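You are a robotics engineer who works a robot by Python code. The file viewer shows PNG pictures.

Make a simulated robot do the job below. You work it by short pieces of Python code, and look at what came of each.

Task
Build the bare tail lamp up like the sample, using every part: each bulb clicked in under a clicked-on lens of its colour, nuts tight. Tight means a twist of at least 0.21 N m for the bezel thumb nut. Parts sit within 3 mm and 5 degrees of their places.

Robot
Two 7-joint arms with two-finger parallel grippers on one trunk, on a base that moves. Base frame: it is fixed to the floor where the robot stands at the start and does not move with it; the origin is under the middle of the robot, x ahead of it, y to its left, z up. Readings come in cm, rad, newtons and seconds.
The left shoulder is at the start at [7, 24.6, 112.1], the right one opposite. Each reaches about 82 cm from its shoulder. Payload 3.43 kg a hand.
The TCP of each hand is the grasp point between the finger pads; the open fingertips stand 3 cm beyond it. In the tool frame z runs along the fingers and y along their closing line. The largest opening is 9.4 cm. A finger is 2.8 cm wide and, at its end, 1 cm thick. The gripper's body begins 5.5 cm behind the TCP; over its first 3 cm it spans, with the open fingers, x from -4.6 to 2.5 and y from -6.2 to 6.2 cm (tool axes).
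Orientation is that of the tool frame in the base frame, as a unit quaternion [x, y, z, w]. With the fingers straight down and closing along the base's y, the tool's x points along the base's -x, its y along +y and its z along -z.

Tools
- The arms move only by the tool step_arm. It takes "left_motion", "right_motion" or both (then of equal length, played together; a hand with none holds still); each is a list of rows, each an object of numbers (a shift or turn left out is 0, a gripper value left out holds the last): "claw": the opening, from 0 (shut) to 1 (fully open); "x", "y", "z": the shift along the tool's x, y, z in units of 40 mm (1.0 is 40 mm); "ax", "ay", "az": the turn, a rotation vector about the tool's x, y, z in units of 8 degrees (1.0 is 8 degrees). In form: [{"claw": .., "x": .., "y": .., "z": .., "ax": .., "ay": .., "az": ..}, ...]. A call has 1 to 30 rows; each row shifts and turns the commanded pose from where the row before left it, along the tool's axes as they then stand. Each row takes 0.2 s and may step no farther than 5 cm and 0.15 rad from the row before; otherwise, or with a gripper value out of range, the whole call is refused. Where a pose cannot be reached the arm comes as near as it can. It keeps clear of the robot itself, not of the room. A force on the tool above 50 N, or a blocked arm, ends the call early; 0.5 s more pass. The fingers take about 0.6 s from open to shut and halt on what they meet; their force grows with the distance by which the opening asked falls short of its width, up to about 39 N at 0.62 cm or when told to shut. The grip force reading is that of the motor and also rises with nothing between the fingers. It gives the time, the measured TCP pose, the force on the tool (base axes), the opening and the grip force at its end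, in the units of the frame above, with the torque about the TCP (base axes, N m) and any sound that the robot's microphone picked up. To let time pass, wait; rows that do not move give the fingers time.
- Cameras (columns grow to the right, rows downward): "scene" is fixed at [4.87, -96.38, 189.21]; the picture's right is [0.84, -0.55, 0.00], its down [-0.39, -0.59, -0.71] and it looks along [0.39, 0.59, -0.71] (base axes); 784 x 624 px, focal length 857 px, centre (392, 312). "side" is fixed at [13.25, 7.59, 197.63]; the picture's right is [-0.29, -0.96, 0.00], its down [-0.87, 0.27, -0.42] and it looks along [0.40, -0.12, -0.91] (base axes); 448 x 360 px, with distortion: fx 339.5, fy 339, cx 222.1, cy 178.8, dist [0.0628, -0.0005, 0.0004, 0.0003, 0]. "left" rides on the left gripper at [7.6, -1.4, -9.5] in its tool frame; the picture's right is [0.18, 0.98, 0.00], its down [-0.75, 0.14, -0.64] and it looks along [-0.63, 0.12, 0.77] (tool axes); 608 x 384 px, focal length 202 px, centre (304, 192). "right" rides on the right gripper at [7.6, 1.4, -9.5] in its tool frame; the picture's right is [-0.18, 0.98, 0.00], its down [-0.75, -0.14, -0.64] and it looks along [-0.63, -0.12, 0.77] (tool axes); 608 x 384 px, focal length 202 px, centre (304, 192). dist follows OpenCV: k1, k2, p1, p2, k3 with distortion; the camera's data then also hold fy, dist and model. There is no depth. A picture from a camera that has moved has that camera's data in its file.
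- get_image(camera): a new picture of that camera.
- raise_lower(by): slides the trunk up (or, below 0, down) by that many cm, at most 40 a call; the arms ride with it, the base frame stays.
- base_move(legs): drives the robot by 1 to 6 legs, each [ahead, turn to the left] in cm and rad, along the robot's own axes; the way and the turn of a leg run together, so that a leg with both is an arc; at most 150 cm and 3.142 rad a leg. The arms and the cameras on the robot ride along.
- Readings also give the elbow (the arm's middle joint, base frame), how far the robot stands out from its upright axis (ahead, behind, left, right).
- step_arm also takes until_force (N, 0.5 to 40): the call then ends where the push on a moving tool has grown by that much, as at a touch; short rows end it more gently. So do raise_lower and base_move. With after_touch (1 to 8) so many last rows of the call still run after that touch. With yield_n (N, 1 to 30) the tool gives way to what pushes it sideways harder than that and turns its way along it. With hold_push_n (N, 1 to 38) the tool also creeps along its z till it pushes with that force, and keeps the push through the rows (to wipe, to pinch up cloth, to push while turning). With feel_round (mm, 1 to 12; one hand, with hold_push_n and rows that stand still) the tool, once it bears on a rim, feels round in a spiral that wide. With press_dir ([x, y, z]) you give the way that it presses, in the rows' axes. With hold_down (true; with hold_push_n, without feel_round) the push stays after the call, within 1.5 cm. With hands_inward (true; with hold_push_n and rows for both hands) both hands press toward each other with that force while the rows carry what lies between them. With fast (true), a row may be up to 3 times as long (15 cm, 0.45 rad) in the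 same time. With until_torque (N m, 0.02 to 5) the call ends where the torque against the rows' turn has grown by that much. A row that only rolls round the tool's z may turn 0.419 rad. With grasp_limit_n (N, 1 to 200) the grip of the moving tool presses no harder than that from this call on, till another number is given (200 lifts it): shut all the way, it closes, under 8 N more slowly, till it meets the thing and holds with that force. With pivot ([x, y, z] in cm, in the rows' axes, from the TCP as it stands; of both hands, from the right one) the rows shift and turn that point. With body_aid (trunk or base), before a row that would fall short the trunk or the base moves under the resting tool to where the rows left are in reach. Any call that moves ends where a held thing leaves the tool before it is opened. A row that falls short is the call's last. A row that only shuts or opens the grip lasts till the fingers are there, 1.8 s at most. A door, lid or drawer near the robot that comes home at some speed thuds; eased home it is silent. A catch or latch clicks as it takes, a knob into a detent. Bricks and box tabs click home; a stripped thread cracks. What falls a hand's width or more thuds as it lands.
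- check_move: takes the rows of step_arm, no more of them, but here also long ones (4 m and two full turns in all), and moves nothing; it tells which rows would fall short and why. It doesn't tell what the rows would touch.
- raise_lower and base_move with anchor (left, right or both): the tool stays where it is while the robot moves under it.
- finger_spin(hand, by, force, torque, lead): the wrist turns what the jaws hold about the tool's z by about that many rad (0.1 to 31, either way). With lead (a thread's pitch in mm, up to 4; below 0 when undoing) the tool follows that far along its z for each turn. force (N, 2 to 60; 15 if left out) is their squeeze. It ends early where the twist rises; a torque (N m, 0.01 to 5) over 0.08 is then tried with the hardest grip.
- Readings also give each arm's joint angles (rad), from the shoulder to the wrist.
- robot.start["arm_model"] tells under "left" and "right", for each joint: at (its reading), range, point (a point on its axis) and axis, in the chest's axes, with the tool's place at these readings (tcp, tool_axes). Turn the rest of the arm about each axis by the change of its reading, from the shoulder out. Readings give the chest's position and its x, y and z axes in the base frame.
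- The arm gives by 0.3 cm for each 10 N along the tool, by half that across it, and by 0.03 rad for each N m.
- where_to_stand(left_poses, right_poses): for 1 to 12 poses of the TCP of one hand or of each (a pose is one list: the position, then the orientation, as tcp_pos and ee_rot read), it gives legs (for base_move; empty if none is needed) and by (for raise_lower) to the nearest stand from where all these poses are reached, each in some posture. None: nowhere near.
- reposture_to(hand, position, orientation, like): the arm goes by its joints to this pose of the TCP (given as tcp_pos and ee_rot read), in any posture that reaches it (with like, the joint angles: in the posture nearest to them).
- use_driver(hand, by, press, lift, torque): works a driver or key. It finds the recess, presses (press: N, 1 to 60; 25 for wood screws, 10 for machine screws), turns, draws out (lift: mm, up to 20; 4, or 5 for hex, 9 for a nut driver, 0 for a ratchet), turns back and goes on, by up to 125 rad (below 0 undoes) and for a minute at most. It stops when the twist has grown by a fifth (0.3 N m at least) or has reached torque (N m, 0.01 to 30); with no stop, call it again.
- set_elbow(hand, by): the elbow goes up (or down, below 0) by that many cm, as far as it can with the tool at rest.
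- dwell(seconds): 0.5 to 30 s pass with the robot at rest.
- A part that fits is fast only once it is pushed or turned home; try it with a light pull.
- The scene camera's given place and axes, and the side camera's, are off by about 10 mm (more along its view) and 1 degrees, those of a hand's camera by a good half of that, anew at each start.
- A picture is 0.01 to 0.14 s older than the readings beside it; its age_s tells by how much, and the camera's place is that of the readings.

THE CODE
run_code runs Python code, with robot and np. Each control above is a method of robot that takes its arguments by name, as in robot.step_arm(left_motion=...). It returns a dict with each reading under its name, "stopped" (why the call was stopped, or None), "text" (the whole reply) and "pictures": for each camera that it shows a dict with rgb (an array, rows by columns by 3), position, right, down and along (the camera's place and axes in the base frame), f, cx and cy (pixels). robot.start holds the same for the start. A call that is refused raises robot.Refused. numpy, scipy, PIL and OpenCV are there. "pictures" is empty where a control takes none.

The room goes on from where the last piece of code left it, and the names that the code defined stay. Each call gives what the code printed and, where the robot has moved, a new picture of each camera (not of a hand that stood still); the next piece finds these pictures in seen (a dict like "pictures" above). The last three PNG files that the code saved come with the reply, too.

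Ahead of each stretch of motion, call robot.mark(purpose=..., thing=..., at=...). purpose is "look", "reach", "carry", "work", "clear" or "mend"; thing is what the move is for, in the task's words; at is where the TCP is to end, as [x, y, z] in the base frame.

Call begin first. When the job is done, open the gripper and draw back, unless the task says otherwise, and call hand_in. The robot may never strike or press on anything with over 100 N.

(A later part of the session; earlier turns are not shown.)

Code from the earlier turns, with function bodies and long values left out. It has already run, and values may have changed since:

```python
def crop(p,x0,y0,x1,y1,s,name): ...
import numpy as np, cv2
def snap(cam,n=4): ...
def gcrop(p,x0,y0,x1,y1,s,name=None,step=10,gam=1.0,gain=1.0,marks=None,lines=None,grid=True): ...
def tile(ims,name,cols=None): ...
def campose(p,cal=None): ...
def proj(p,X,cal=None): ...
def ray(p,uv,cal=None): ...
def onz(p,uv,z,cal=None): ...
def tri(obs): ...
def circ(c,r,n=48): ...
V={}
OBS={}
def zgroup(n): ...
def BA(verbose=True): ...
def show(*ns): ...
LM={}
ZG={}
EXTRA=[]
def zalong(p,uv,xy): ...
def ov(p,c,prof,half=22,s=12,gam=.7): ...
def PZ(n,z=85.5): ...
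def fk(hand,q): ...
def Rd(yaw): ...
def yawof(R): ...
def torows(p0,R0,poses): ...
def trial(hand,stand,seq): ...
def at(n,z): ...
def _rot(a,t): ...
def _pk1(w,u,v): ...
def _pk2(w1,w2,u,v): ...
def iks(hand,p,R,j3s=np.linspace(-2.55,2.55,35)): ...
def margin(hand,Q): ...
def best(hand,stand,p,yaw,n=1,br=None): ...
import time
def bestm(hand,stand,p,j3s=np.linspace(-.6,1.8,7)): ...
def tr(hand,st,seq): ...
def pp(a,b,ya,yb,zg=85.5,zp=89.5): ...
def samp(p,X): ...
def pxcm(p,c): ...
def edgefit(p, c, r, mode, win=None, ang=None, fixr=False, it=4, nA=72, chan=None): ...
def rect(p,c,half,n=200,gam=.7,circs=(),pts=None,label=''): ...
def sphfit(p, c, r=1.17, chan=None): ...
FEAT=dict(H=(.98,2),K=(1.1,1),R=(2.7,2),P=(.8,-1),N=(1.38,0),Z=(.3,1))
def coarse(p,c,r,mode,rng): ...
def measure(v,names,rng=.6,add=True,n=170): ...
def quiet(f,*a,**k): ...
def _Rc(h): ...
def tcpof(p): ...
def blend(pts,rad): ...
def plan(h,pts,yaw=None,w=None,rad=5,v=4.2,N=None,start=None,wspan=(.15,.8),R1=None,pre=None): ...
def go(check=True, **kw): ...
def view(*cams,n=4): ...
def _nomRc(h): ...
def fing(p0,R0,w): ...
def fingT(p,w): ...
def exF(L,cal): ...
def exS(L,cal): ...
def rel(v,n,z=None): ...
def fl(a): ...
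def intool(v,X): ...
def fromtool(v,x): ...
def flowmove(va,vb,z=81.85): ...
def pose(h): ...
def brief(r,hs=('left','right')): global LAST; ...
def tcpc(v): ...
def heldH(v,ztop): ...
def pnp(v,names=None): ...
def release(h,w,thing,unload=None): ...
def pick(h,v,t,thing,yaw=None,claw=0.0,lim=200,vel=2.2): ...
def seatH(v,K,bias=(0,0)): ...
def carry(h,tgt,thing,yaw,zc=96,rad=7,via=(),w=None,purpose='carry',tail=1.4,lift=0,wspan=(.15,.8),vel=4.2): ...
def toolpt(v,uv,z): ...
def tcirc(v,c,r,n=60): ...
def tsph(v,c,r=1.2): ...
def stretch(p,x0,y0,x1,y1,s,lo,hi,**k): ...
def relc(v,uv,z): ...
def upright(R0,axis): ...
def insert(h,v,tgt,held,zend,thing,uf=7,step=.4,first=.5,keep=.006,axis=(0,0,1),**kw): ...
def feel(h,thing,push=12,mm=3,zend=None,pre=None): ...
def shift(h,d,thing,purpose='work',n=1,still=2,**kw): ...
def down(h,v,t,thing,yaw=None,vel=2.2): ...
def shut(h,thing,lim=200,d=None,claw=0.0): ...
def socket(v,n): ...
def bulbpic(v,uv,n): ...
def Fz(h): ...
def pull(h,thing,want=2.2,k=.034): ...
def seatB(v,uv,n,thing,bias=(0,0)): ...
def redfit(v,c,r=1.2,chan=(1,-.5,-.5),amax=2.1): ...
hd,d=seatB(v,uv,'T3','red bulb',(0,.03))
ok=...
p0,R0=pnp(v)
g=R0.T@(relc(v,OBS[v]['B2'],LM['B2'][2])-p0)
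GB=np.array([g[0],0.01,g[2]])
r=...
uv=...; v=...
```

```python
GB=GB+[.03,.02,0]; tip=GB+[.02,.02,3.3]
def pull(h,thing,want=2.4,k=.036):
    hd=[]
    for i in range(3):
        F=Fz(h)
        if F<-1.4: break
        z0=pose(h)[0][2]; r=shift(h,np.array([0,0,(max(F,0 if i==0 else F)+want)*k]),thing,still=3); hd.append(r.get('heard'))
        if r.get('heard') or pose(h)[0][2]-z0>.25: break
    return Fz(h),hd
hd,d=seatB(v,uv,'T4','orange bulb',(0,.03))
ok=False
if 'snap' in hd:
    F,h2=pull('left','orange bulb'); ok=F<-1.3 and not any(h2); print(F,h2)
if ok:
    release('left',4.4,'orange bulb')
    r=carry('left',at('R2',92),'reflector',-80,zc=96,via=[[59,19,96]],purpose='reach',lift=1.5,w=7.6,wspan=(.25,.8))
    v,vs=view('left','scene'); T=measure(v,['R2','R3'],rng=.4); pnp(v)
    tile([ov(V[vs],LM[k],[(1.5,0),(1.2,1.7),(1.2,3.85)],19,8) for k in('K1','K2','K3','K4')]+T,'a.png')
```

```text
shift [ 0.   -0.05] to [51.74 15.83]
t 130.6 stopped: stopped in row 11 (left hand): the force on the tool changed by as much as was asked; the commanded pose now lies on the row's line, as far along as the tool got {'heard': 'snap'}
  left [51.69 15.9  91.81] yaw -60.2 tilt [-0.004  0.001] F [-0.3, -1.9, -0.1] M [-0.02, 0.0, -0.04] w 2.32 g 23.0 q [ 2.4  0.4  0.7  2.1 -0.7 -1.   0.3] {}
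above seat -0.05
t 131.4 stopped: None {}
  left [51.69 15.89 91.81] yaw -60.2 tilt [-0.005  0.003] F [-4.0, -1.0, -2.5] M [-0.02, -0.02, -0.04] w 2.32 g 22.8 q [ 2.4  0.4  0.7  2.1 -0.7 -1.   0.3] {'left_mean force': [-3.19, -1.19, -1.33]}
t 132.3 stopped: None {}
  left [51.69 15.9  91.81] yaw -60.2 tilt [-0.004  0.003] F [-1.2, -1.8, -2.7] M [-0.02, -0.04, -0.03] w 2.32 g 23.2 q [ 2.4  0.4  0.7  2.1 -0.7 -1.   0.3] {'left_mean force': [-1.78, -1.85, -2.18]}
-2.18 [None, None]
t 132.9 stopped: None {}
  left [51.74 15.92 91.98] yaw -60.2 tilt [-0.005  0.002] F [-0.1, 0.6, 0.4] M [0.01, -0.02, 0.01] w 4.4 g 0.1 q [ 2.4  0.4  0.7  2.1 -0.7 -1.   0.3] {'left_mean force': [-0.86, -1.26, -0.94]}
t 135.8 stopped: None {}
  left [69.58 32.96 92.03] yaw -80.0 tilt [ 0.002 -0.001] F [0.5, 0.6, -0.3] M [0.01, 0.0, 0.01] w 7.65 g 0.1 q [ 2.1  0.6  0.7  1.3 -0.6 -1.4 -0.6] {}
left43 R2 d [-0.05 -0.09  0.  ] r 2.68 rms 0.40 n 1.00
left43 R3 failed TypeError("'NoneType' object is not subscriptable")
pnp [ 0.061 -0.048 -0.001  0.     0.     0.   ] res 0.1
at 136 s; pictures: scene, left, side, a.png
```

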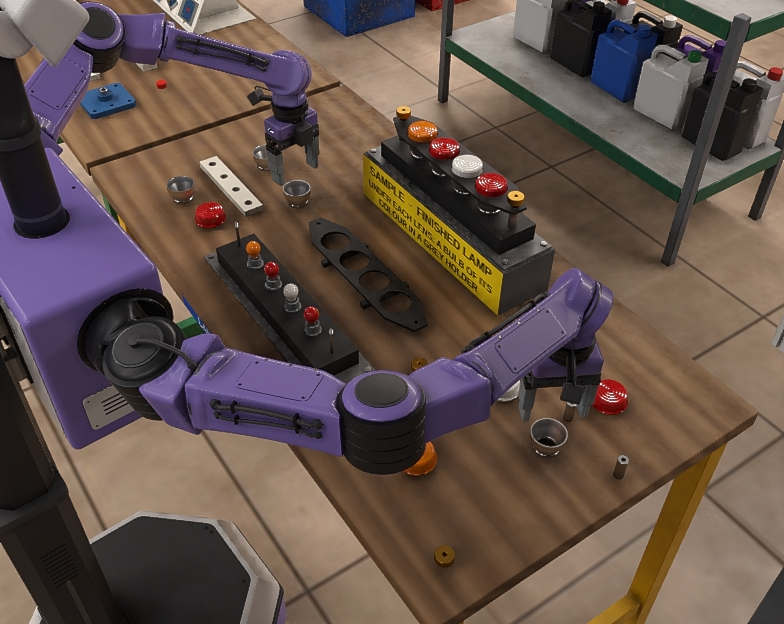

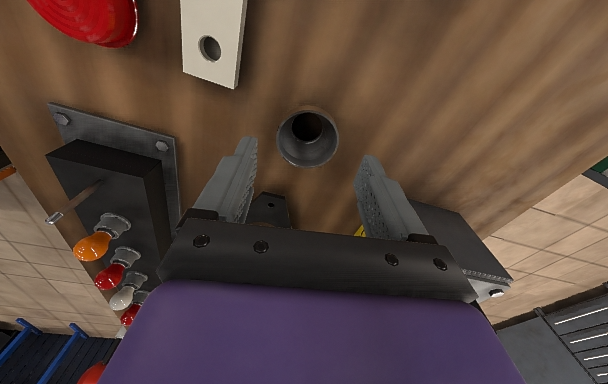

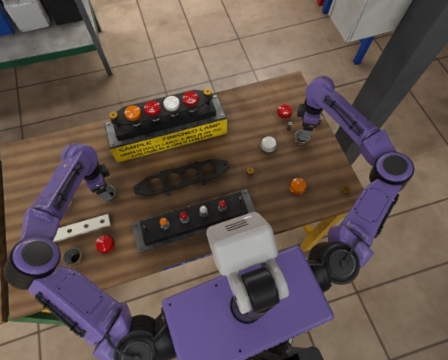

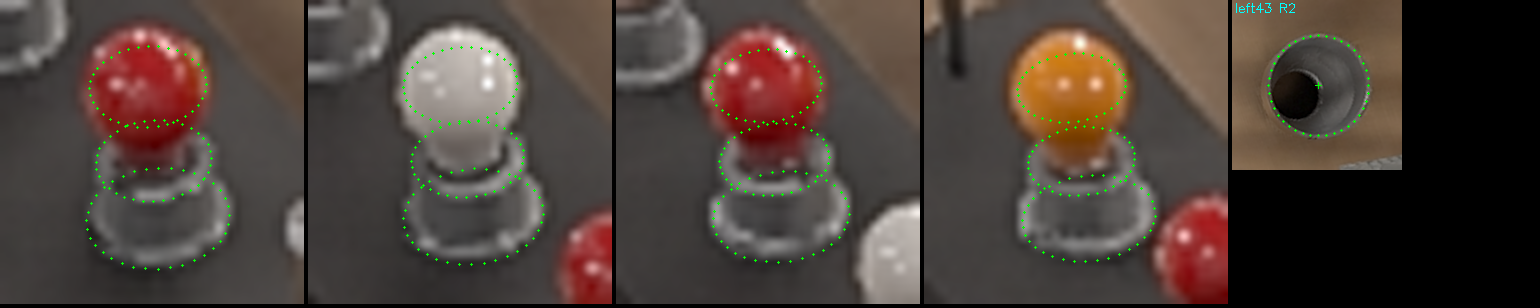

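```python
LM['Q1']=LM['B1']+[0,0,-2.47]; measure(v,['Q1'],rng=.3); pnp(v,['R2']); LM['Q1']=relc(v,OBS[v]['Q1'],83.25); print(LM['Q1'])
pick('left',v,LM['R2']+[0,0,2.1],'reflector',lim=20)
def heldR(v,zt,r=2.69):
    p=V[v]; p0,R0=tcpof(p); a0=np.arctan2(R0[1,0],R0[0,0]); c=p0+R0@[0,0,zt]
    c=coarse(p,c,r,2,.35); f=edgefit(p,c,r,2,win=.2,ang=lambda a:np.abs(np.cos(a-a0))>.5); x=R0.T@(f['c']-p0)
    print('held',x.round(3),'r %.3f rms %.2f'%(f['r'],f['rms']))
    return x,gcrop(p,255,115,355,215,5,lines=[proj(p,f['E'])],gam=.6,grid=False)
vg=view('left'); measure(vg,['Q1'],rng=.4); p0,R0=pnp(vg); HELD,im=heldR(vg,p0[2]-LM['R2'][2]); tile([im],'b.png')
r=carry('left',np.array(at('K2',97.8))-Rd(-89)@[HELD[0],HELD[1],0],'reflector',-89,zc=99.3,via=[[62,16,99.3]],lift=1.5,rad=8,tail=1.0)
if r:
    v,vs=view('left','scene'); p0,R0=tcpof(V[v])
    for k in '1234': LM['G'+k]=np.r_[LM['T'+k][:2],89.52]
    L=[tsph(v,intool(v,LM[n])) for n in('G2','G3','G4')]+[(tcirc(v,HELD,2.69),(0,255,255)),(tcirc(v,HELD+[0,0,3.5],1.58),(0,255,255))]+[(proj(V[v],circ(LM['K'+k],1.5)),(255,0,255)) for k in '23']
    gcrop(V[v],250,20,370,215,5,'a.png',lines=L,gam=.6)
```

```text
left43 Q1 d [-0.01 -0.    0.  ] r 0.79 rms 0.15 n 1.00
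pnp [ 0.061 -0.048 -0.001  0.     0.     0.   ] res 0.1
[60.463 36.659 83.25 ]
t 138.4 stopped: None {}
  left [69.67 32.92 87.41] yaw -80.0 tilt [ 0.001 -0.001] F [0.2, 0.3, 0.2] M [0.04, 0.03, 0.04] w 5.43 g 18.8 q [ 2.   0.6  0.7  1.3 -0.7 -1.3 -0.7] {'left_mean force': [0.16, 0.01, 0.13]}
left44 Q1 d [-0.08 -0.05  0.  ] r 0.79 rms 0.18 n 0.99
pnp [ 0.075 -0.033  0.021 -0.     0.     0.   ] res 0.01
held [0.019 0.073 2.075] r 2.639 rms 0.24
t 142.0 stopped: None {}
  left [52.01  2.1  97.71] yaw -89.1 tilt [-0.     0.001] F [0.5, 0.1, 0.1] M [-0.01, 0.0, 0.0] w 5.45 g 18.9 q [ 2.4  0.2  1.   1.9 -0.5 -1.2 -0. ] {}
at 142 s; pictures: scene, left, side, b.png, a.png
```

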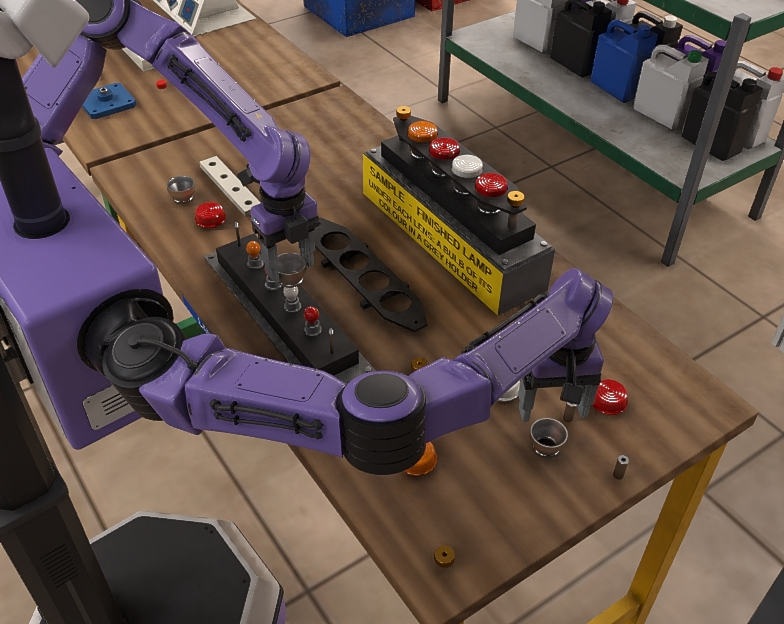

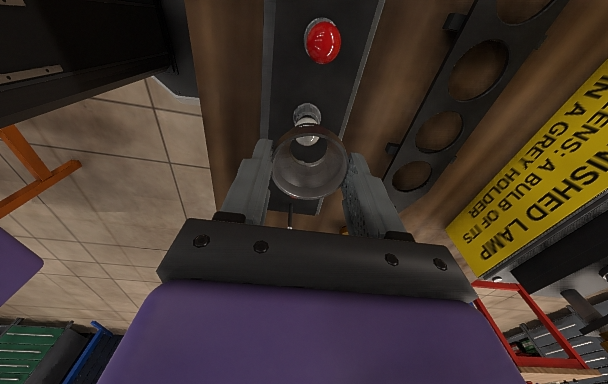

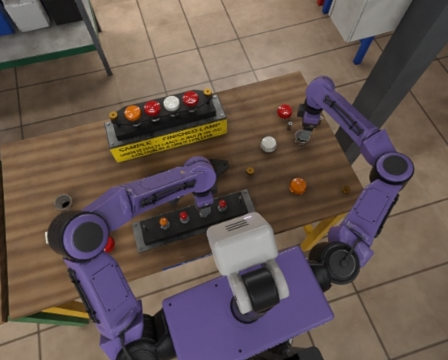

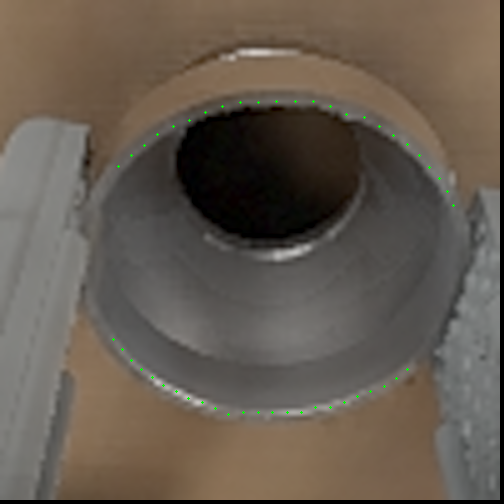

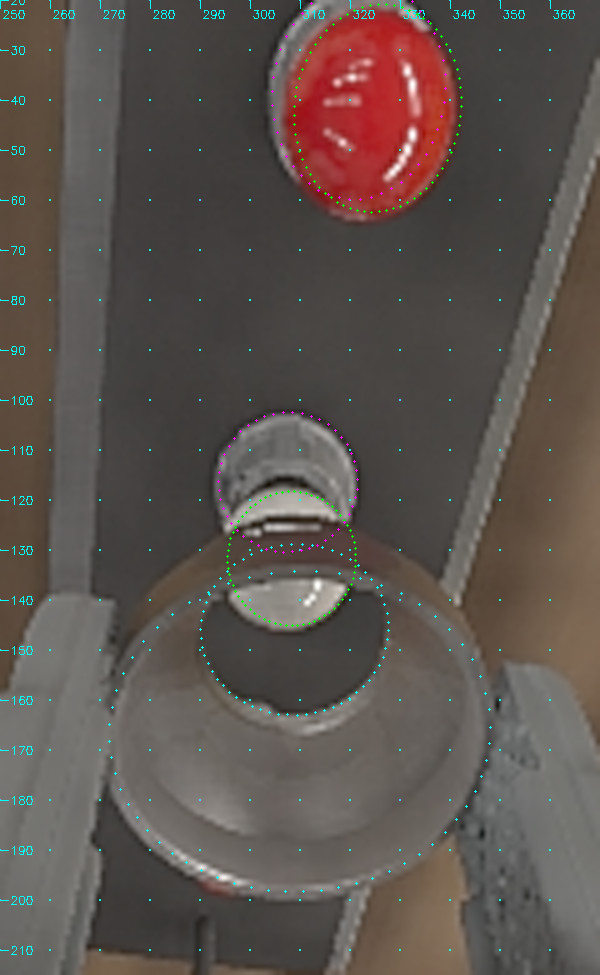

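```python
def flange(v,k):
    p=V[v]; p0,R0=tcpof(p); a0=np.arctan2(R0[1,0],R0[0,0]); c=LM['K'+k]+[0,0,.2]
    f=edgefit(p,c,1.5,-1,ang=lambda a:np.cos(a-a0)>.05,win=.25); f=edgefit(p,f['c'],1.5,-1,ang=lambda a:np.cos(a-a0)>-.05,win=.12,fixr=True)
    print('flange',f['c'],round(f['rms'],2),f['n']); LM['F'+k]=LM.get('F'+k,c); ZG['F'+k]='F'; OBS.setdefault(v,{})['F'+k]=tuple(f['uv'])
    return rect(p,c,2.2,200,circs=[(f['c'],1.5)],gam=.6)
im=flange(v,'2'); p0,R0=pnp(v); tg=relc(v,OBS[v]['F2'],LM['F2'][2]); print(p0,tg)
HELD[1]=.04; foot=HELD+[0,0,3.53]; zs=LM['K2'][2]+foot[2]
r=insert('left',v,tg,foot,zs-.6,'reflector',uf=6,step=.5,first=.6)
v=view('left'); p0,R0=pose('left'); print('above seat',p0[2]-zs)
OBS[v]={'G3':tuple(redfit(v,LM['G3']))}; ZG.update(G1='G',G2='G',G3='G',G4='G')
L=[(tcirc(v,HELD,2.69),(0,255,255)),(tcirc(v,HELD+[0,0,3.5],1.58),(0,255,255))]
tile([gcrop(V[v],255,110,365,215,7,gam=.55,grid=False),im],'a.png')
```

```text
flange [51.884  2.311 85.869] 0.2 1.0
pnp [ 0.067  0.004 -0.018  0.     0.     0.   ] res 0.03
[52.005  2.114 97.701] [51.95   2.332 85.869]
shift [-0.09  0.19] to [51.91  2.3 ]
t 145.6 stopped: stopped in row 14 (left hand): the force on the tool changed by as much as was asked; the commanded pose now lies on the row's line, as far along as the tool got {}
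  left [51.89  2.35 91.35] yaw -89.1 tilt [-0.001 -0.004] F [-1.3, -1.7, 0.4] M [-0.11, 0.04, 0.0] w 5.45 g 18.3 q [ 2.3  0.1  0.9  1.9 -0.7 -1.1 -0. ] {}
above seat 0.07615897841269259
globe r 1.26 rms 0.23
at 146 s; pictures: scene, left, side, a.png
```

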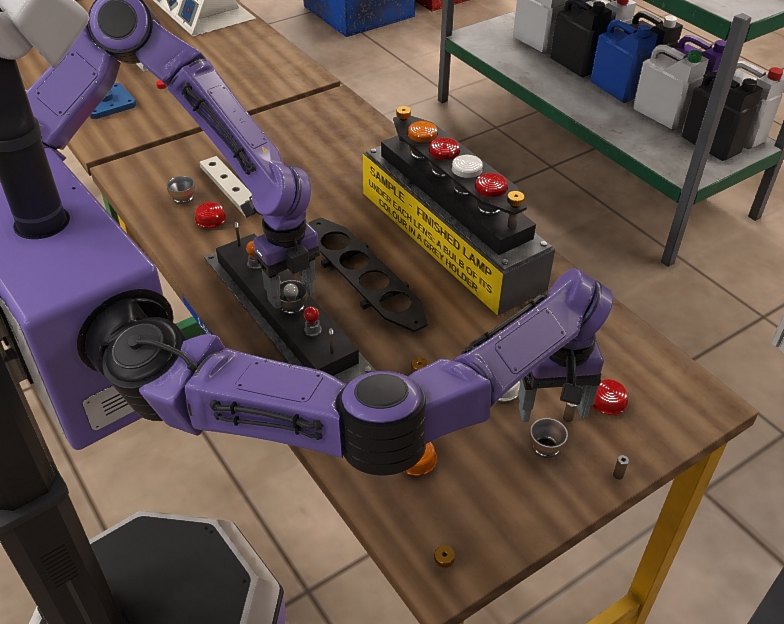

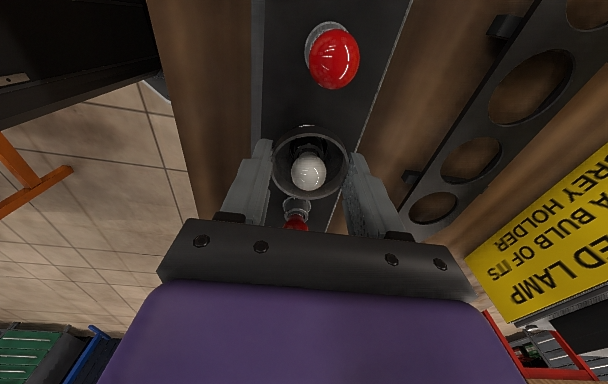

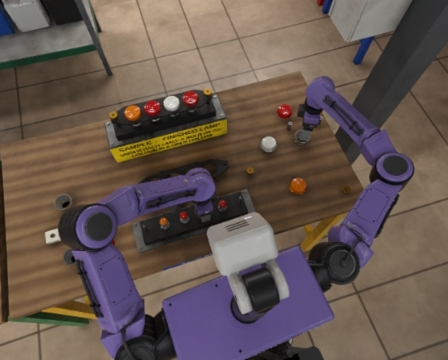

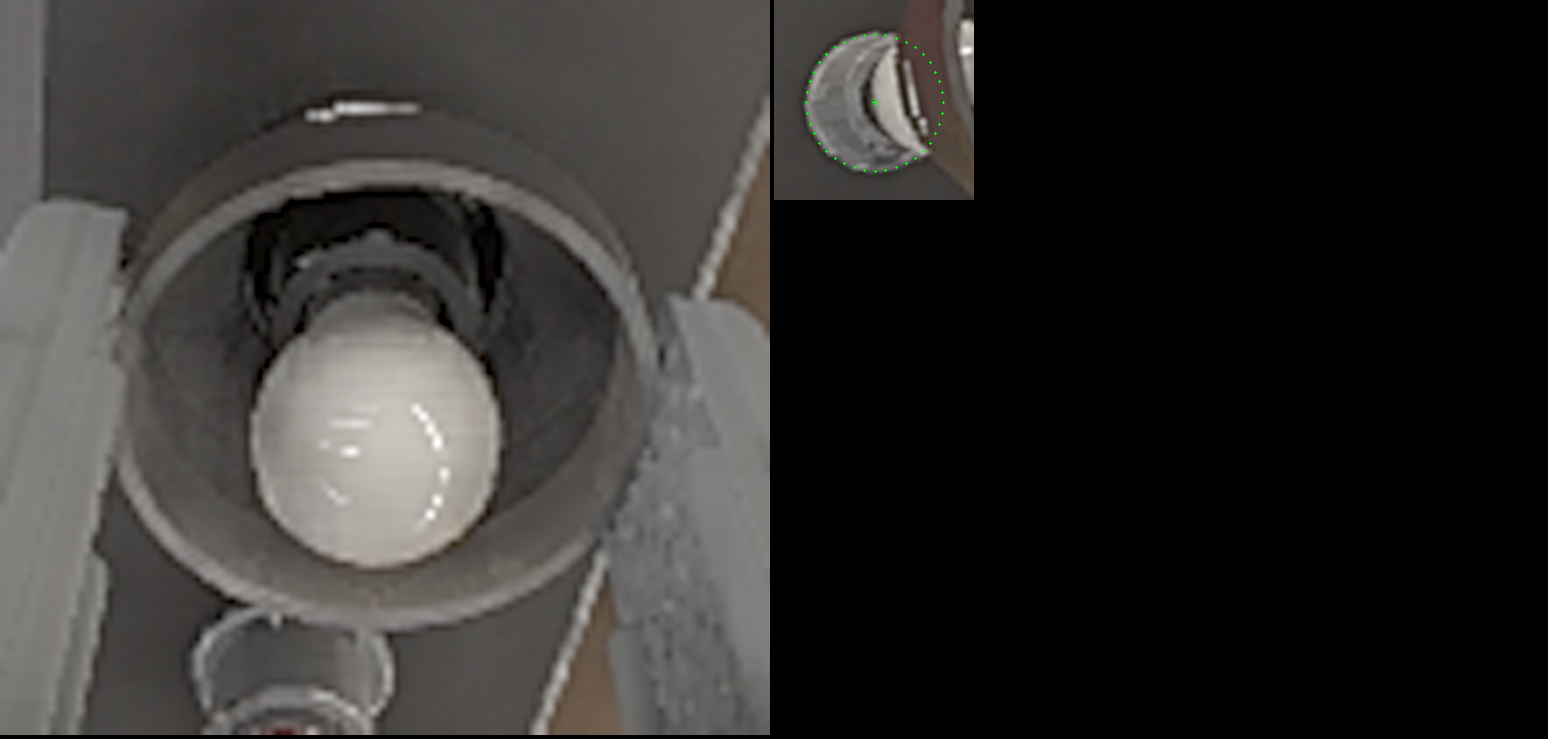

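```python
def rimfull(v,c,r=2.66,ang=None):
    p=V[v]; f=edgefit(p,c,r,2,win=.2,ang=ang); return f
x0,_=heldR(v,HELD[2]); va=v
release('left',7.4,'reflector')
v=view('left'); x1,im=heldR(v,HELD[2])
for k in (va,v):
    u=redfit(k,LM['G3']); print(u)
tile([gcrop(V[k],255,110,365,215,7,gam=.55,step=10) for k in(va,v)],'a.png')
```

```text
held [-0.032  0.046  2.076] r 2.710 rms 0.27
t 146.2 stopped: None {}
  left [51.74  2.59 91.34] yaw -89.0 tilt [-0.001 -0.003] F [0.1, -0.3, 0.5] M [-0.01, 0.03, 0.01] w 7.45 g 0.1 q [ 2.3  0.1  0.9  1.9 -0.7 -1.1 -0. ] {'left_mean force': [0.06, -0.69, 0.29]}
held [-0.237  0.025  2.076] r 2.712 rms 0.29
globe r 1.26 rms 0.23
[334.663  61.962]
globe r 1.25 rms 0.27
[333.657  65.722]
at 146 s; pictures: scene, left, side, a.png
```

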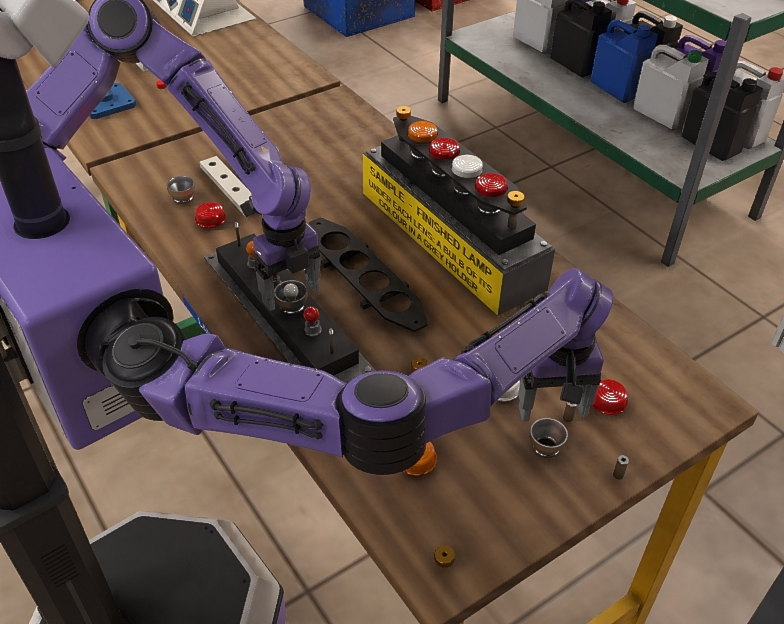

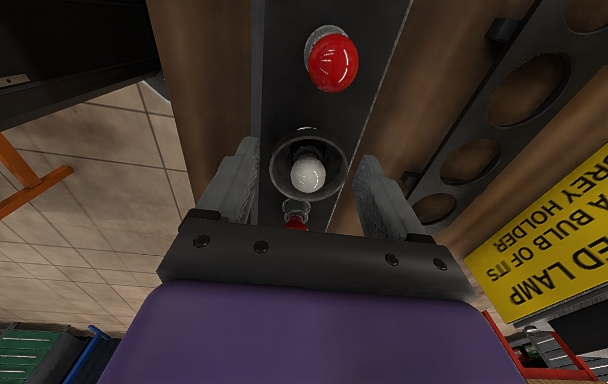

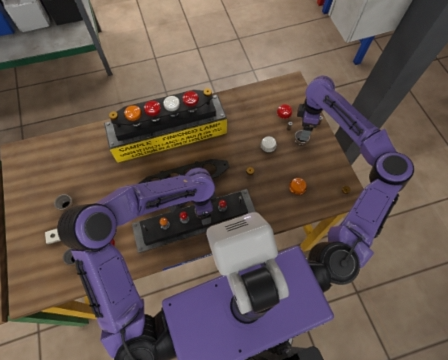

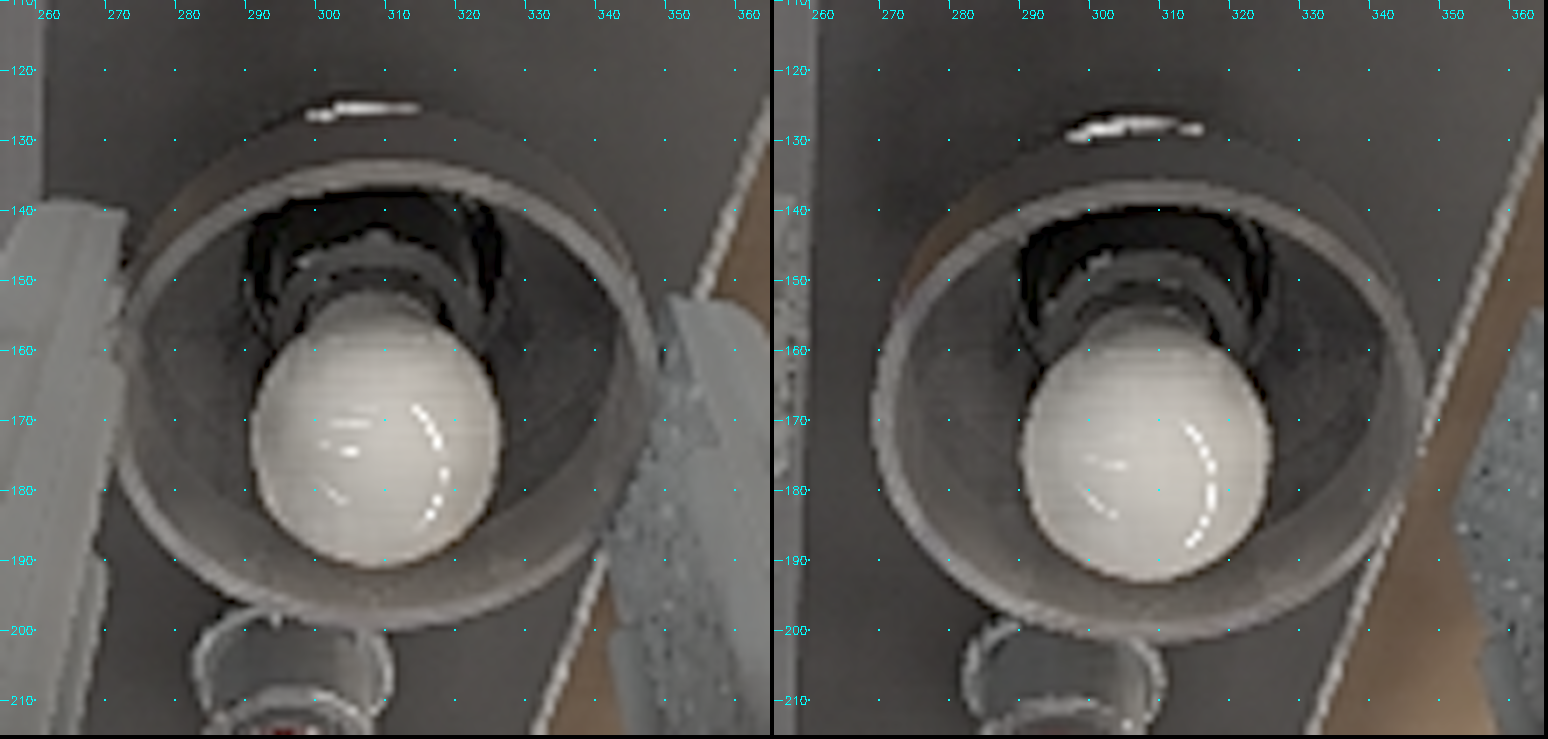

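```python
r=carry('left',at('R3',92),'reflector',-70,zc=96.8,purpose='reach',lift=3.6,rad=6)
v,vs=view('left','scene'); T=measure(v,['R3'],rng=.4); pnp(v)
PRF=[(2.8,3.53),(1.95,0.1),(1.2,3.85)]
LM['U2']=LM['K2']+[0,0,3.53]; FEAT['U']=(2.7,2); ZG.update(U1='U',U2='U',U3='U',U4='U'); T+=measure(vs,['U2'],rng=.4)
tile([ov(V[vs],LM['K2'],PRF,25,10)]+T,'b.png')
if abs(onz(V[v],np.array(OBS[v]['R3']),LM['R3'][2])-LM['R3']).max()<.3:
    pick('left',v,LM['R3']+[0,0,2.1],'reflector',lim=20)
    vg=view('left'); p0,R0=pose('left'); HELD,im=heldR(vg,p0[2]-LM['R3'][2])
    r=carry('left',np.array(at('K3',97.8))-Rd(-89)@[HELD[0],HELD[1],0],'reflector',-89,zc=99.3,via=[[61,22,99.3]],lift=1.5,rad=8,tail=1.0)
    v=view('left'); im2=flange(v,'3'); p0,R0=pnp(v); tg=relc(v,OBS[v]['F3'],LM['F3'][2]); print(p0,tg); tile([im,im2],'a.png')
```

```text
t 150.4 stopped: None {}
  left [70.23 47.9  92.32] yaw -69.8 tilt [-0.001  0.006] F [-0.7, -0.9, -0.2] M [0.0, -0.04, -0.01] w 7.45 g 0.0 q [ 2.   0.7  0.6  1.  -0.5 -1.5 -0.8] {}
left48 R3 d [-0.2   0.01  0.  ] r 2.65 rms 0.23 n 0.99
pnp [ 0.14   0.079 -0.    -0.001  0.001  0.   ] res 0.16
scene48 U2 d [0.03 0.2  0.  ] r 2.70 rms 0.16 n 1.00
t 153.2 stopped: None {}
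  left [70.58 47.94 87.4 ] yaw -69.9 tilt [ 0.002 -0.001] F [0.1, 0.6, 0.9] M [0.0, 0.01, -0.02] w 5.53 g 19.1 q [ 1.9  0.7  0.6  1.  -0.5 -1.4 -0.9] {'left_mean force': [-0.02, -0.12, -0.05]}
held [0.069 0.08  2.067] r 2.661 rms 0.41
t 157.3 stopped: None {}
  left [51.89  8.98 97.81] yaw -89.2 tilt [ 0.    -0.003] F [0.0, 0.8, -0.8] M [0.01, 0.01, -0.01] w 5.47 g 18.0 q [ 2.4  0.3  0.9  2.  -0.6 -1.2 -0.1] {}
flange [51.855  9.15  85.869] 0.19 1.0
pnp [-0.007  0.011  0.005  0.     0.     0.   ] res 0.01
[51.893  8.986 97.812] [51.852  9.139 85.869]
at 157 s; pictures: scene, left, side, b.png, a.png
```

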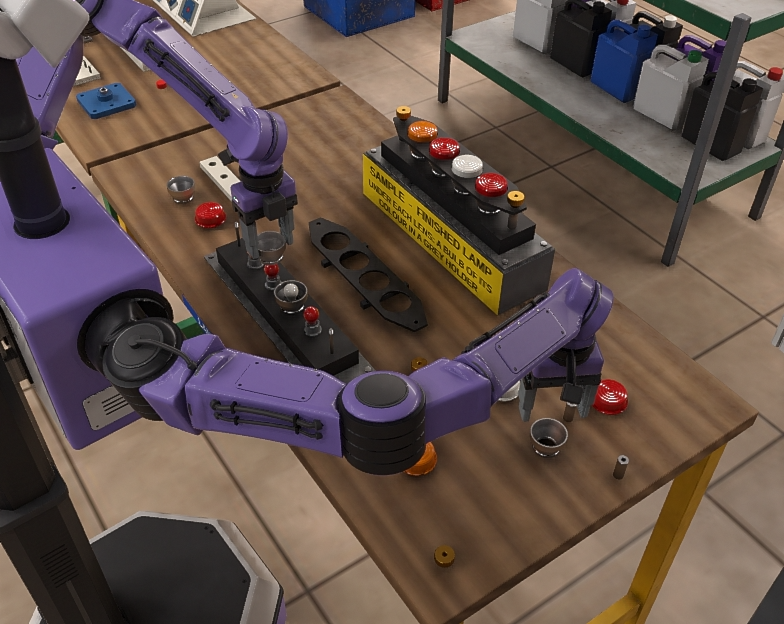

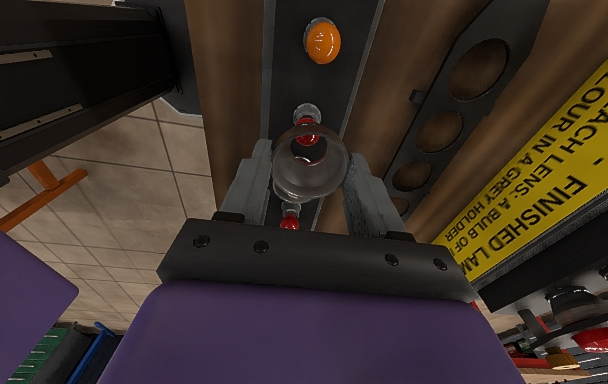

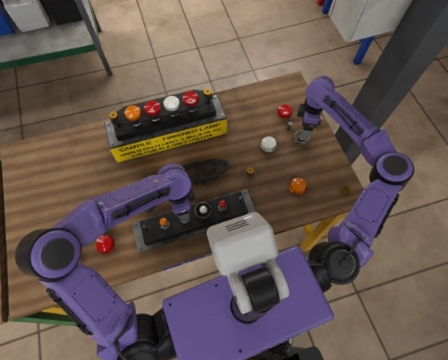

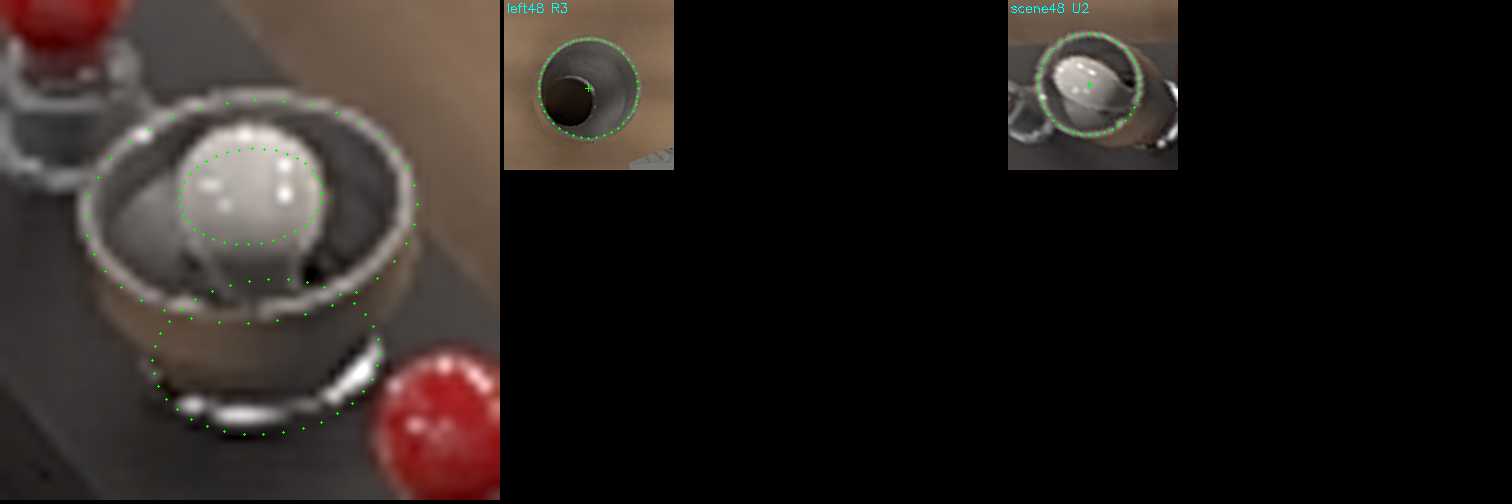

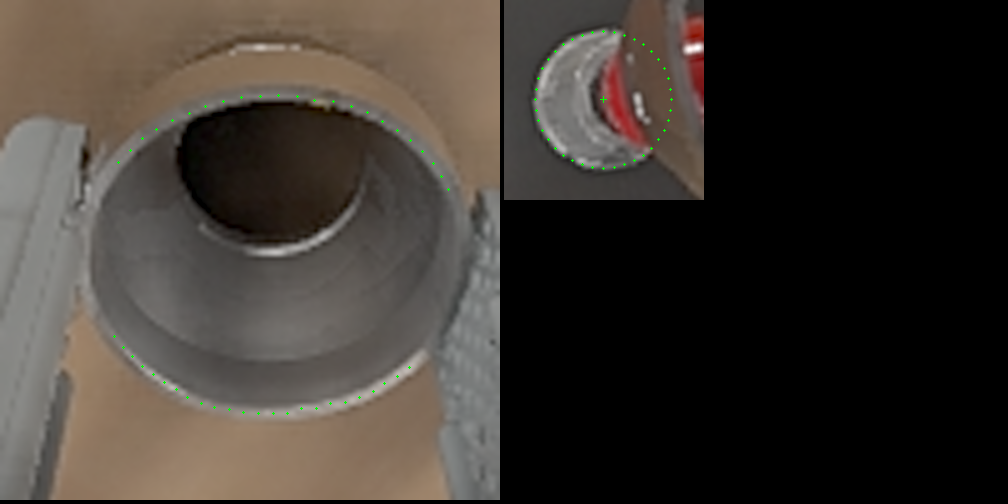

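```python
print([k for k in V if k[-2:] in('43','44','45','46','47','48','49','50')])
def sphere_obs(k,n,chan=(1,-.5,-.5),amax=2.1): OBS.setdefault(k,{})[n]=tuple(redfit(k,LM[n],chan=chan,amax=amax))
sphere_obs('left45','G3',amax=3.1); sphere_obs('left46','G3',amax=2.6); sphere_obs('left47','G3',amax=2.6); sphere_obs(v,'G4',chan=(1,0,-1),amax=3.1)
sphere_obs('scene43','G3'); sphere_obs('scene43','G1'); sphere_obs('scene43','G4',chan=(1,0,-1))
f=edgefit(V['left47'],fromtool('left47',[-.237,.025,2.076]),2.7,2,win=.2); print(f['c'],f['r'],f['rms']); OBS['left47']['U2']=tuple(f['uv'])
# bezel windows as extra landmarks
FEAT['W']=(2.85,-1); ZG.update(W1='W',W2='W',W3='W',W4='W')
zl,zr=np.array([68.85,22.6,83.4]),np.array([69.3,-10.4,83.4])
for i in range(4): LM['W%d'%(i+1)]=(zl+zr)/2+(zl-zr)/np.linalg.norm(zl-zr)*6.8*(i-1.5)
T=[]
for k,ns in [('left1',['W1','W2','W3','W4']),('scene2',['W1','W2','W3','W4']),('left45',['W1','W2','W3']),('left46',['W2','W3']),('left47',['W2','W3']),(v,['W2','W3','W4'])]: T+=measure(k,ns,rng=.8,n=140)
tile(T,'a.png',9)
```

```text
['left43', 'scene43', 'left44', 'left45', 'scene45', 'left46', 'left47', 'left48', 'scene48', 'left49', 'left50']
globe r 1.25 rms 0.36
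globe r 1.26 rms 0.23
globe r 1.25 rms 0.24
globe r 1.30 rms 0.37
globe r 1.10 rms 0.52
globe r 1.11 rms 0.32
globe r 1.47 rms 0.15
[51.827  2.309 89.216] 2.717551438041906 0.30991387274086557
left1 W1 d [0.8  0.87 0.  ] r 2.86 rms 0.68 n 0.57
left1 W2 d [ 0.87 -0.38  0.  ] r 2.89 rms 0.70 n 0.56
left1 W3 d [0.77 0.8  0.  ] r 2.93 rms 0.73 n 0.61
left1 W4 d [ 0.9  -0.68  0.  ] r 2.77 rms 0.64 n 0.57
scene2 W1 d [-0.14 -0.38  0.  ] r 2.50 rms 0.34 n 0.76
scene2 W2 d [-0.33 -0.32  0.  ] r 2.61 rms 0.30 n 0.79
scene2 W3 d [-0.58 -0.53  0.  ] r 2.79 rms 0.46 n 0.79
scene2 W4 d [-0.56 -0.52  0.  ] r 2.80 rms 0.46 n 0.74
left45 W1 d [-0.62  0.02  0.  ] r 2.77 rms 0.33 n 0.72
left45 W2 d [-0.51 -0.1   0.  ] r 2.69 rms 0.21 n 0.60
left45 W3 d [0.17 0.69 0.  ] r 2.79 rms 0.81 n 0.60
left46 W2 d [0.74 0.27 0.  ] r 2.89 rms 0.66 n 0.67
left46 W3 d [-0.03 -0.39  0.  ] r 2.82 rms 0.28 n 0.60
left47 W2 d [0.7  0.67 0.  ] r 2.77 rms 0.73 n 0.47
left47 W3 d [-0.19 -0.27  0.  ] r 2.86 rms 0.33 n 0.75
left50 W2 d [-0.41 -0.02  0.  ] r 2.71 rms 0.39 n 0.72
left50 W3 d [-0.55 -0.07  0.  ] r 2.83 rms 0.28 n 0.58
left50 W4 d [-0.44 -0.17  0.  ] r 2.75 rms 0.25 n 0.65
at 157 s; pictures: a.png
```

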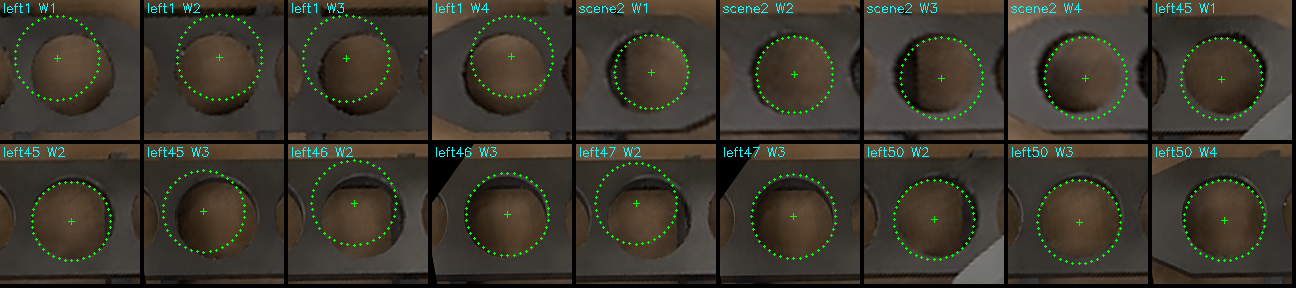

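```python
for k in list(OBS):
    for n in ['W1','W2','W3','W4']: OBS[k].pop(n,None)
OBS.pop('scene43')
for k in list(OBS):
    if not OBS[k]: OBS.pop(k)
OBS[v].pop('G4')
def exFK(L,cal):
    o=[]
    for k in '1234':
        for a in 'FT':
            if any(a+k in OBS[w] for w in OBS): o+=list((L(a+k)[:2]-L('K'+k)[:2])/.05)
    o+=[(L('F2')[2]-L('K2')[2]-.2)/.03]
    return np.array(o)
EXTRA[:]=[exF,exS,exFK]
t0=time.time(); BA(); print(time.time()-t0); show('U2','K2','T2','F2','G3','T3','K3','R2','R4','R1')
for k in('left46','left47'): print(tcpc(k)[0])
```

```text
side0 rms 0.20 [('LR2', [-0.2, -1.1])] 
scene48 rms 0.00 [] 
left50 rms 0.05 [] [-0.026  0.012  0.004 -0.    -0.    -0.   ]
left47 rms 0.03 [] [ 0.04   0.023  0.009 -0.     0.     0.   ]
scene [0.963 0.027 1.498] [ 1.018  0.547 -0.207] sd [0.202 0.24  0.168] [0.093 0.078 0.067]
side [-0.523  0.106  0.151] [ 0.084  0.22  -0.384] sd [0.349 0.482 0.132] [0.224 0.155 0.06 ]
left [-0.214  0.04  -0.562] [ 0.024 -0.643  0.823] sd [0.032 0.064 0.079] [0.102 0.062 0.057]
right [0.355 0.158 0.186] [-0.154 -0.496 -0.577] sd [0.03  0.057 0.08 ] [0.101 0.064 0.053]
38.40117597579956
U2 [51.87  2.38 89.36] [0.05 0.06 0.1 ]
K2 [51.91  2.33 85.69] [0.04 0.03 0.08]
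T2 [51.94  2.32 87.36] [0.04 0.03 0.09]
F2 [51.89  2.31 85.89] [0.05 0.05 0.09]
G3 [51.81  9.04 89.43] [0.12 0.08 0.86]
T3 [51.83  9.16 87.36] [0.04 0.04 0.09]
K3 [51.81  9.14 85.69] [0.04 0.03 0.08]
R2 [69.61 32.91 85.35] [0.05 0.05 0.08]
R4 [50.44 46.97 85.35] [0.04 0.05 0.08]
R1 [ 71.29 -42.53  85.35] [0.05 0.04 0.08]
[51.834  2.376 91.382]
[51.848  2.534 91.3  ]
at 157 s; pictures: none, as the robot has not moved
```

```python
def seatR(h,v,k):
    tg=relc(v,OBS[v]['F'+k],LM['F'+k][2]); foot=HELD+[0,0,3.54]; zs=LM['K'+k][2]+foot[2]
    r=insert(h,v,tg,foot,zs-.6,'reflector',uf=7,step=.5,first=.6)
    d=pose(h)[0][2]-zs; print('above seat',round(d,2)); return d
HELD[1]=.04
d=seatR('left',v,'3')
v=view('left'); x0,_=heldR(v,HELD[2]); sphere_obs(v,'G4',chan=(1,0,-1),amax=2.6)
tile([gcrop(V[k],255,20,375,215,4,gam=.55,step=10) for k in('left46',v)],'a.png'); print(OBS['left46'],OBS[v])
```

```text
shift [-0.07  0.11] to [51.8   9.09]
t 161.0 stopped: stopped in row 15 (left hand): the force on the tool changed by as much as was asked; the commanded pose now lies on the row's line, as far along as the tool got {}
  left [51.82  9.15 91.34] yaw -89.2 tilt [-0.001 -0.004] F [0.6, -1.1, 0.4] M [-0.07, -0.01, -0.03] w 5.53 g 18.3 q [ 2.3  0.3  0.8  2.  -0.7 -1.  -0.1] {}
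above seat 0.04
held [0.045 0.064 2.067] r 2.710 rms 0.18
globe r 1.29 rms 0.23
{'G3': (np.float64(334.5477135546188), np.float64(61.93980436558721))} {'G4': (np.float64(334.07197057542595), np.float64(59.981836946664345))}
at 161 s; pictures: scene, left, side, a.png
```

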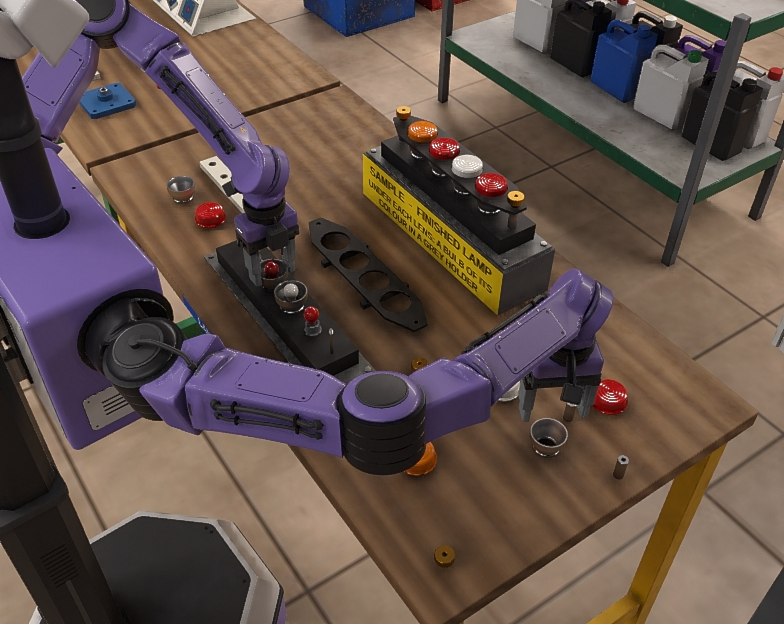

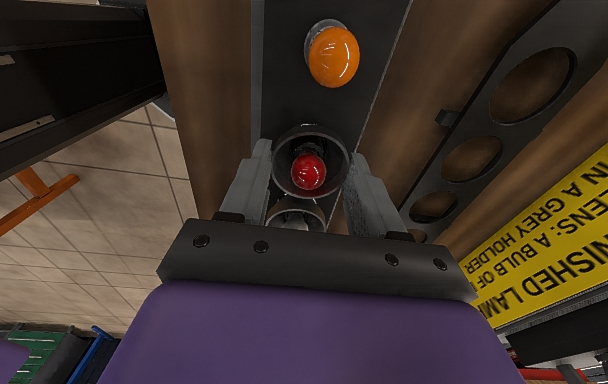

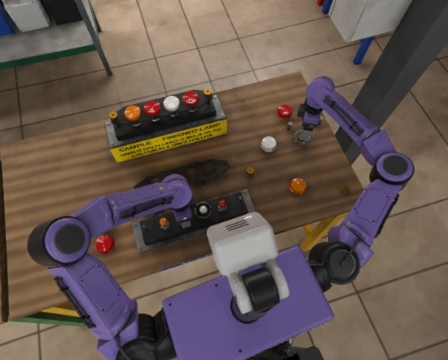

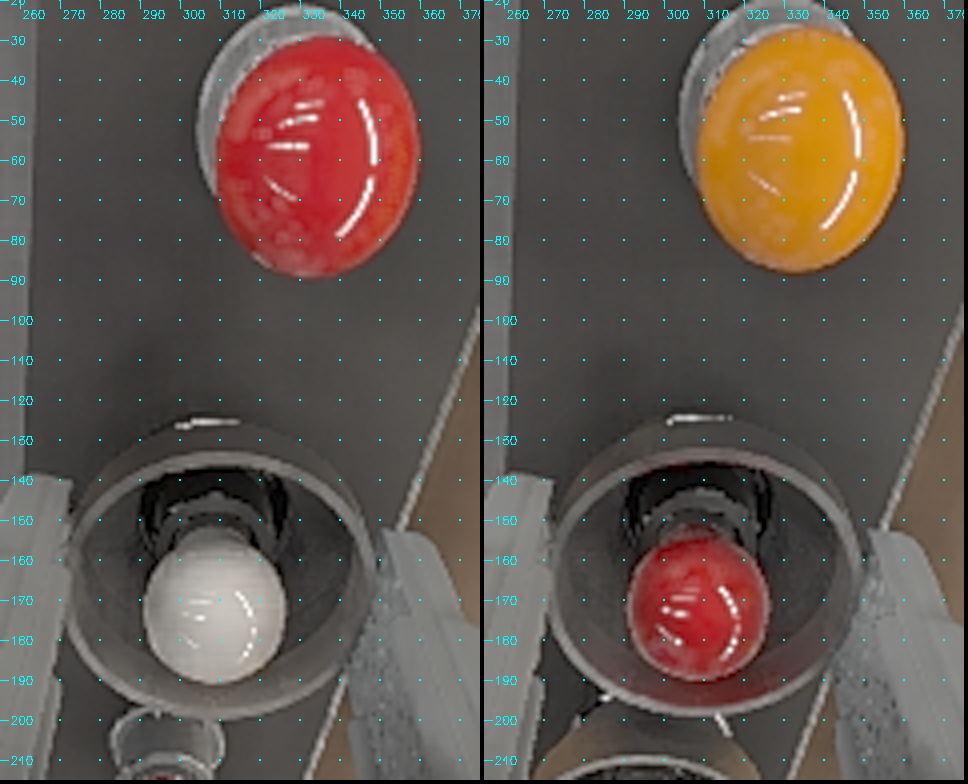

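```python
release('left',7.4,'reflector')
r=carry('left',at('R4',92),'reflector',-75,zc=96.8,purpose='reach',lift=3.6,rad=6)
v,vs=view('left','scene'); T=measure(v,['R4'],rng=.4); pnp(v)
LM['U3']=LM['K3']+[0,0,3.6]; T+=measure(vs,['U2','U3'],rng=.4)
if abs(onz(V[v],np.array(OBS[v]['R4']),LM['R4'][2])-LM['R4']).max()<.3:
    pick('left',v,LM['R4']+[0,0,2.1],'reflector',lim=20)
    vg=view('left'); p0,R0=pose('left'); HELD,im=heldR(vg,p0[2]-LM['R4'][2])
    r=carry('left',np.array(at('K4',98))-Rd(-89)@[HELD[0],HELD[1],0],'reflector',-89,zc=99.5,lift=1.5,rad=(8,(6,1)),tail=.8)
    v=view('left'); im2=flange(v,'4'); p0,R0=pnp(v); tg=relc(v,OBS[v]['F4'],LM['F4'][2]); print(p0,tg); tile([im,im2]+T,'a.png',3)
```

```text
t 161.6 stopped: None {}
  left [51.78  9.29 91.3 ] yaw -89.1 tilt [-0.001 -0.005] F [0.1, 0.3, -0.1] M [0.03, -0.01, 0.01] w 7.4 g 0.0 q [ 2.3  0.3  0.8  2.  -0.7 -1.  -0.1] {'left_mean force': [-0.47, -0.86, 0.27]}
t 165.2 stopped: None {}
  left [50.36 46.82 92.18] yaw -74.8 tilt [-0.001  0.007] F [-0.7, -1.0, 0.4] M [0.02, -0.03, 0.02] w 7.4 g 0.0 q [ 2.8  1.6  0.4  2.  -1.  -1.9 -0.4] {}
left52 R4 d [-0.05  0.07  0.  ] r 2.68 rms 0.20 n 0.99
pnp [ 0.025  0.066  0.068  0.    -0.    -0.   ] res 0.04
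scene52 U2 d [ 0. -0.  0.] r 2.70 rms 0.15 n 1.00
scene52 U3 d [0.01 0.13 0.  ] r 2.69 rms 0.16 n 1.00
t 167.7 stopped: None {}
  left [50.32 46.92 87.38] yaw -74.8 tilt [-0.001 -0.003] F [-0.2, -0.1, -0.2] M [-0.01, 0.05, 0.03] w 5.44 g 17.6 q [ 2.7  1.6  0.3  2.  -1.1 -1.7 -0.5] {'left_mean force': [0.04, -0.03, 0.11]}
held [0.057 0.087 2.029] r 2.637 rms 0.35
Traceback (most recent call last):
  File "code70", line 9, in <module>
    r=carry('left',np.array(at('K4',98))-Rd(-89)@[HELD[0],HELD[1],0],'reflector',-89,zc=99.5,lift=1.5,rad=(8,(6,1)),tail=.8)
  File "code44", line 11, in carry
    rows,W=plan(h,pts,yaw=yaw,rad=rad,w=w,start=(ps,R0),wspan=wspan,v=vel)
           ~~~~^^^^^^^^^^^^^^^^^^^^^^^^^^^^^^^^^^^^^^^^^^^^^^^^^^^^^^^^^^^
ValueError: setting an array element with a sequence. The requested array has an inhomogeneous shape after 1 dimensions. The detected shape was (2,) + inhomogeneous part.
at 168 s; pictures: scene, left, side
```

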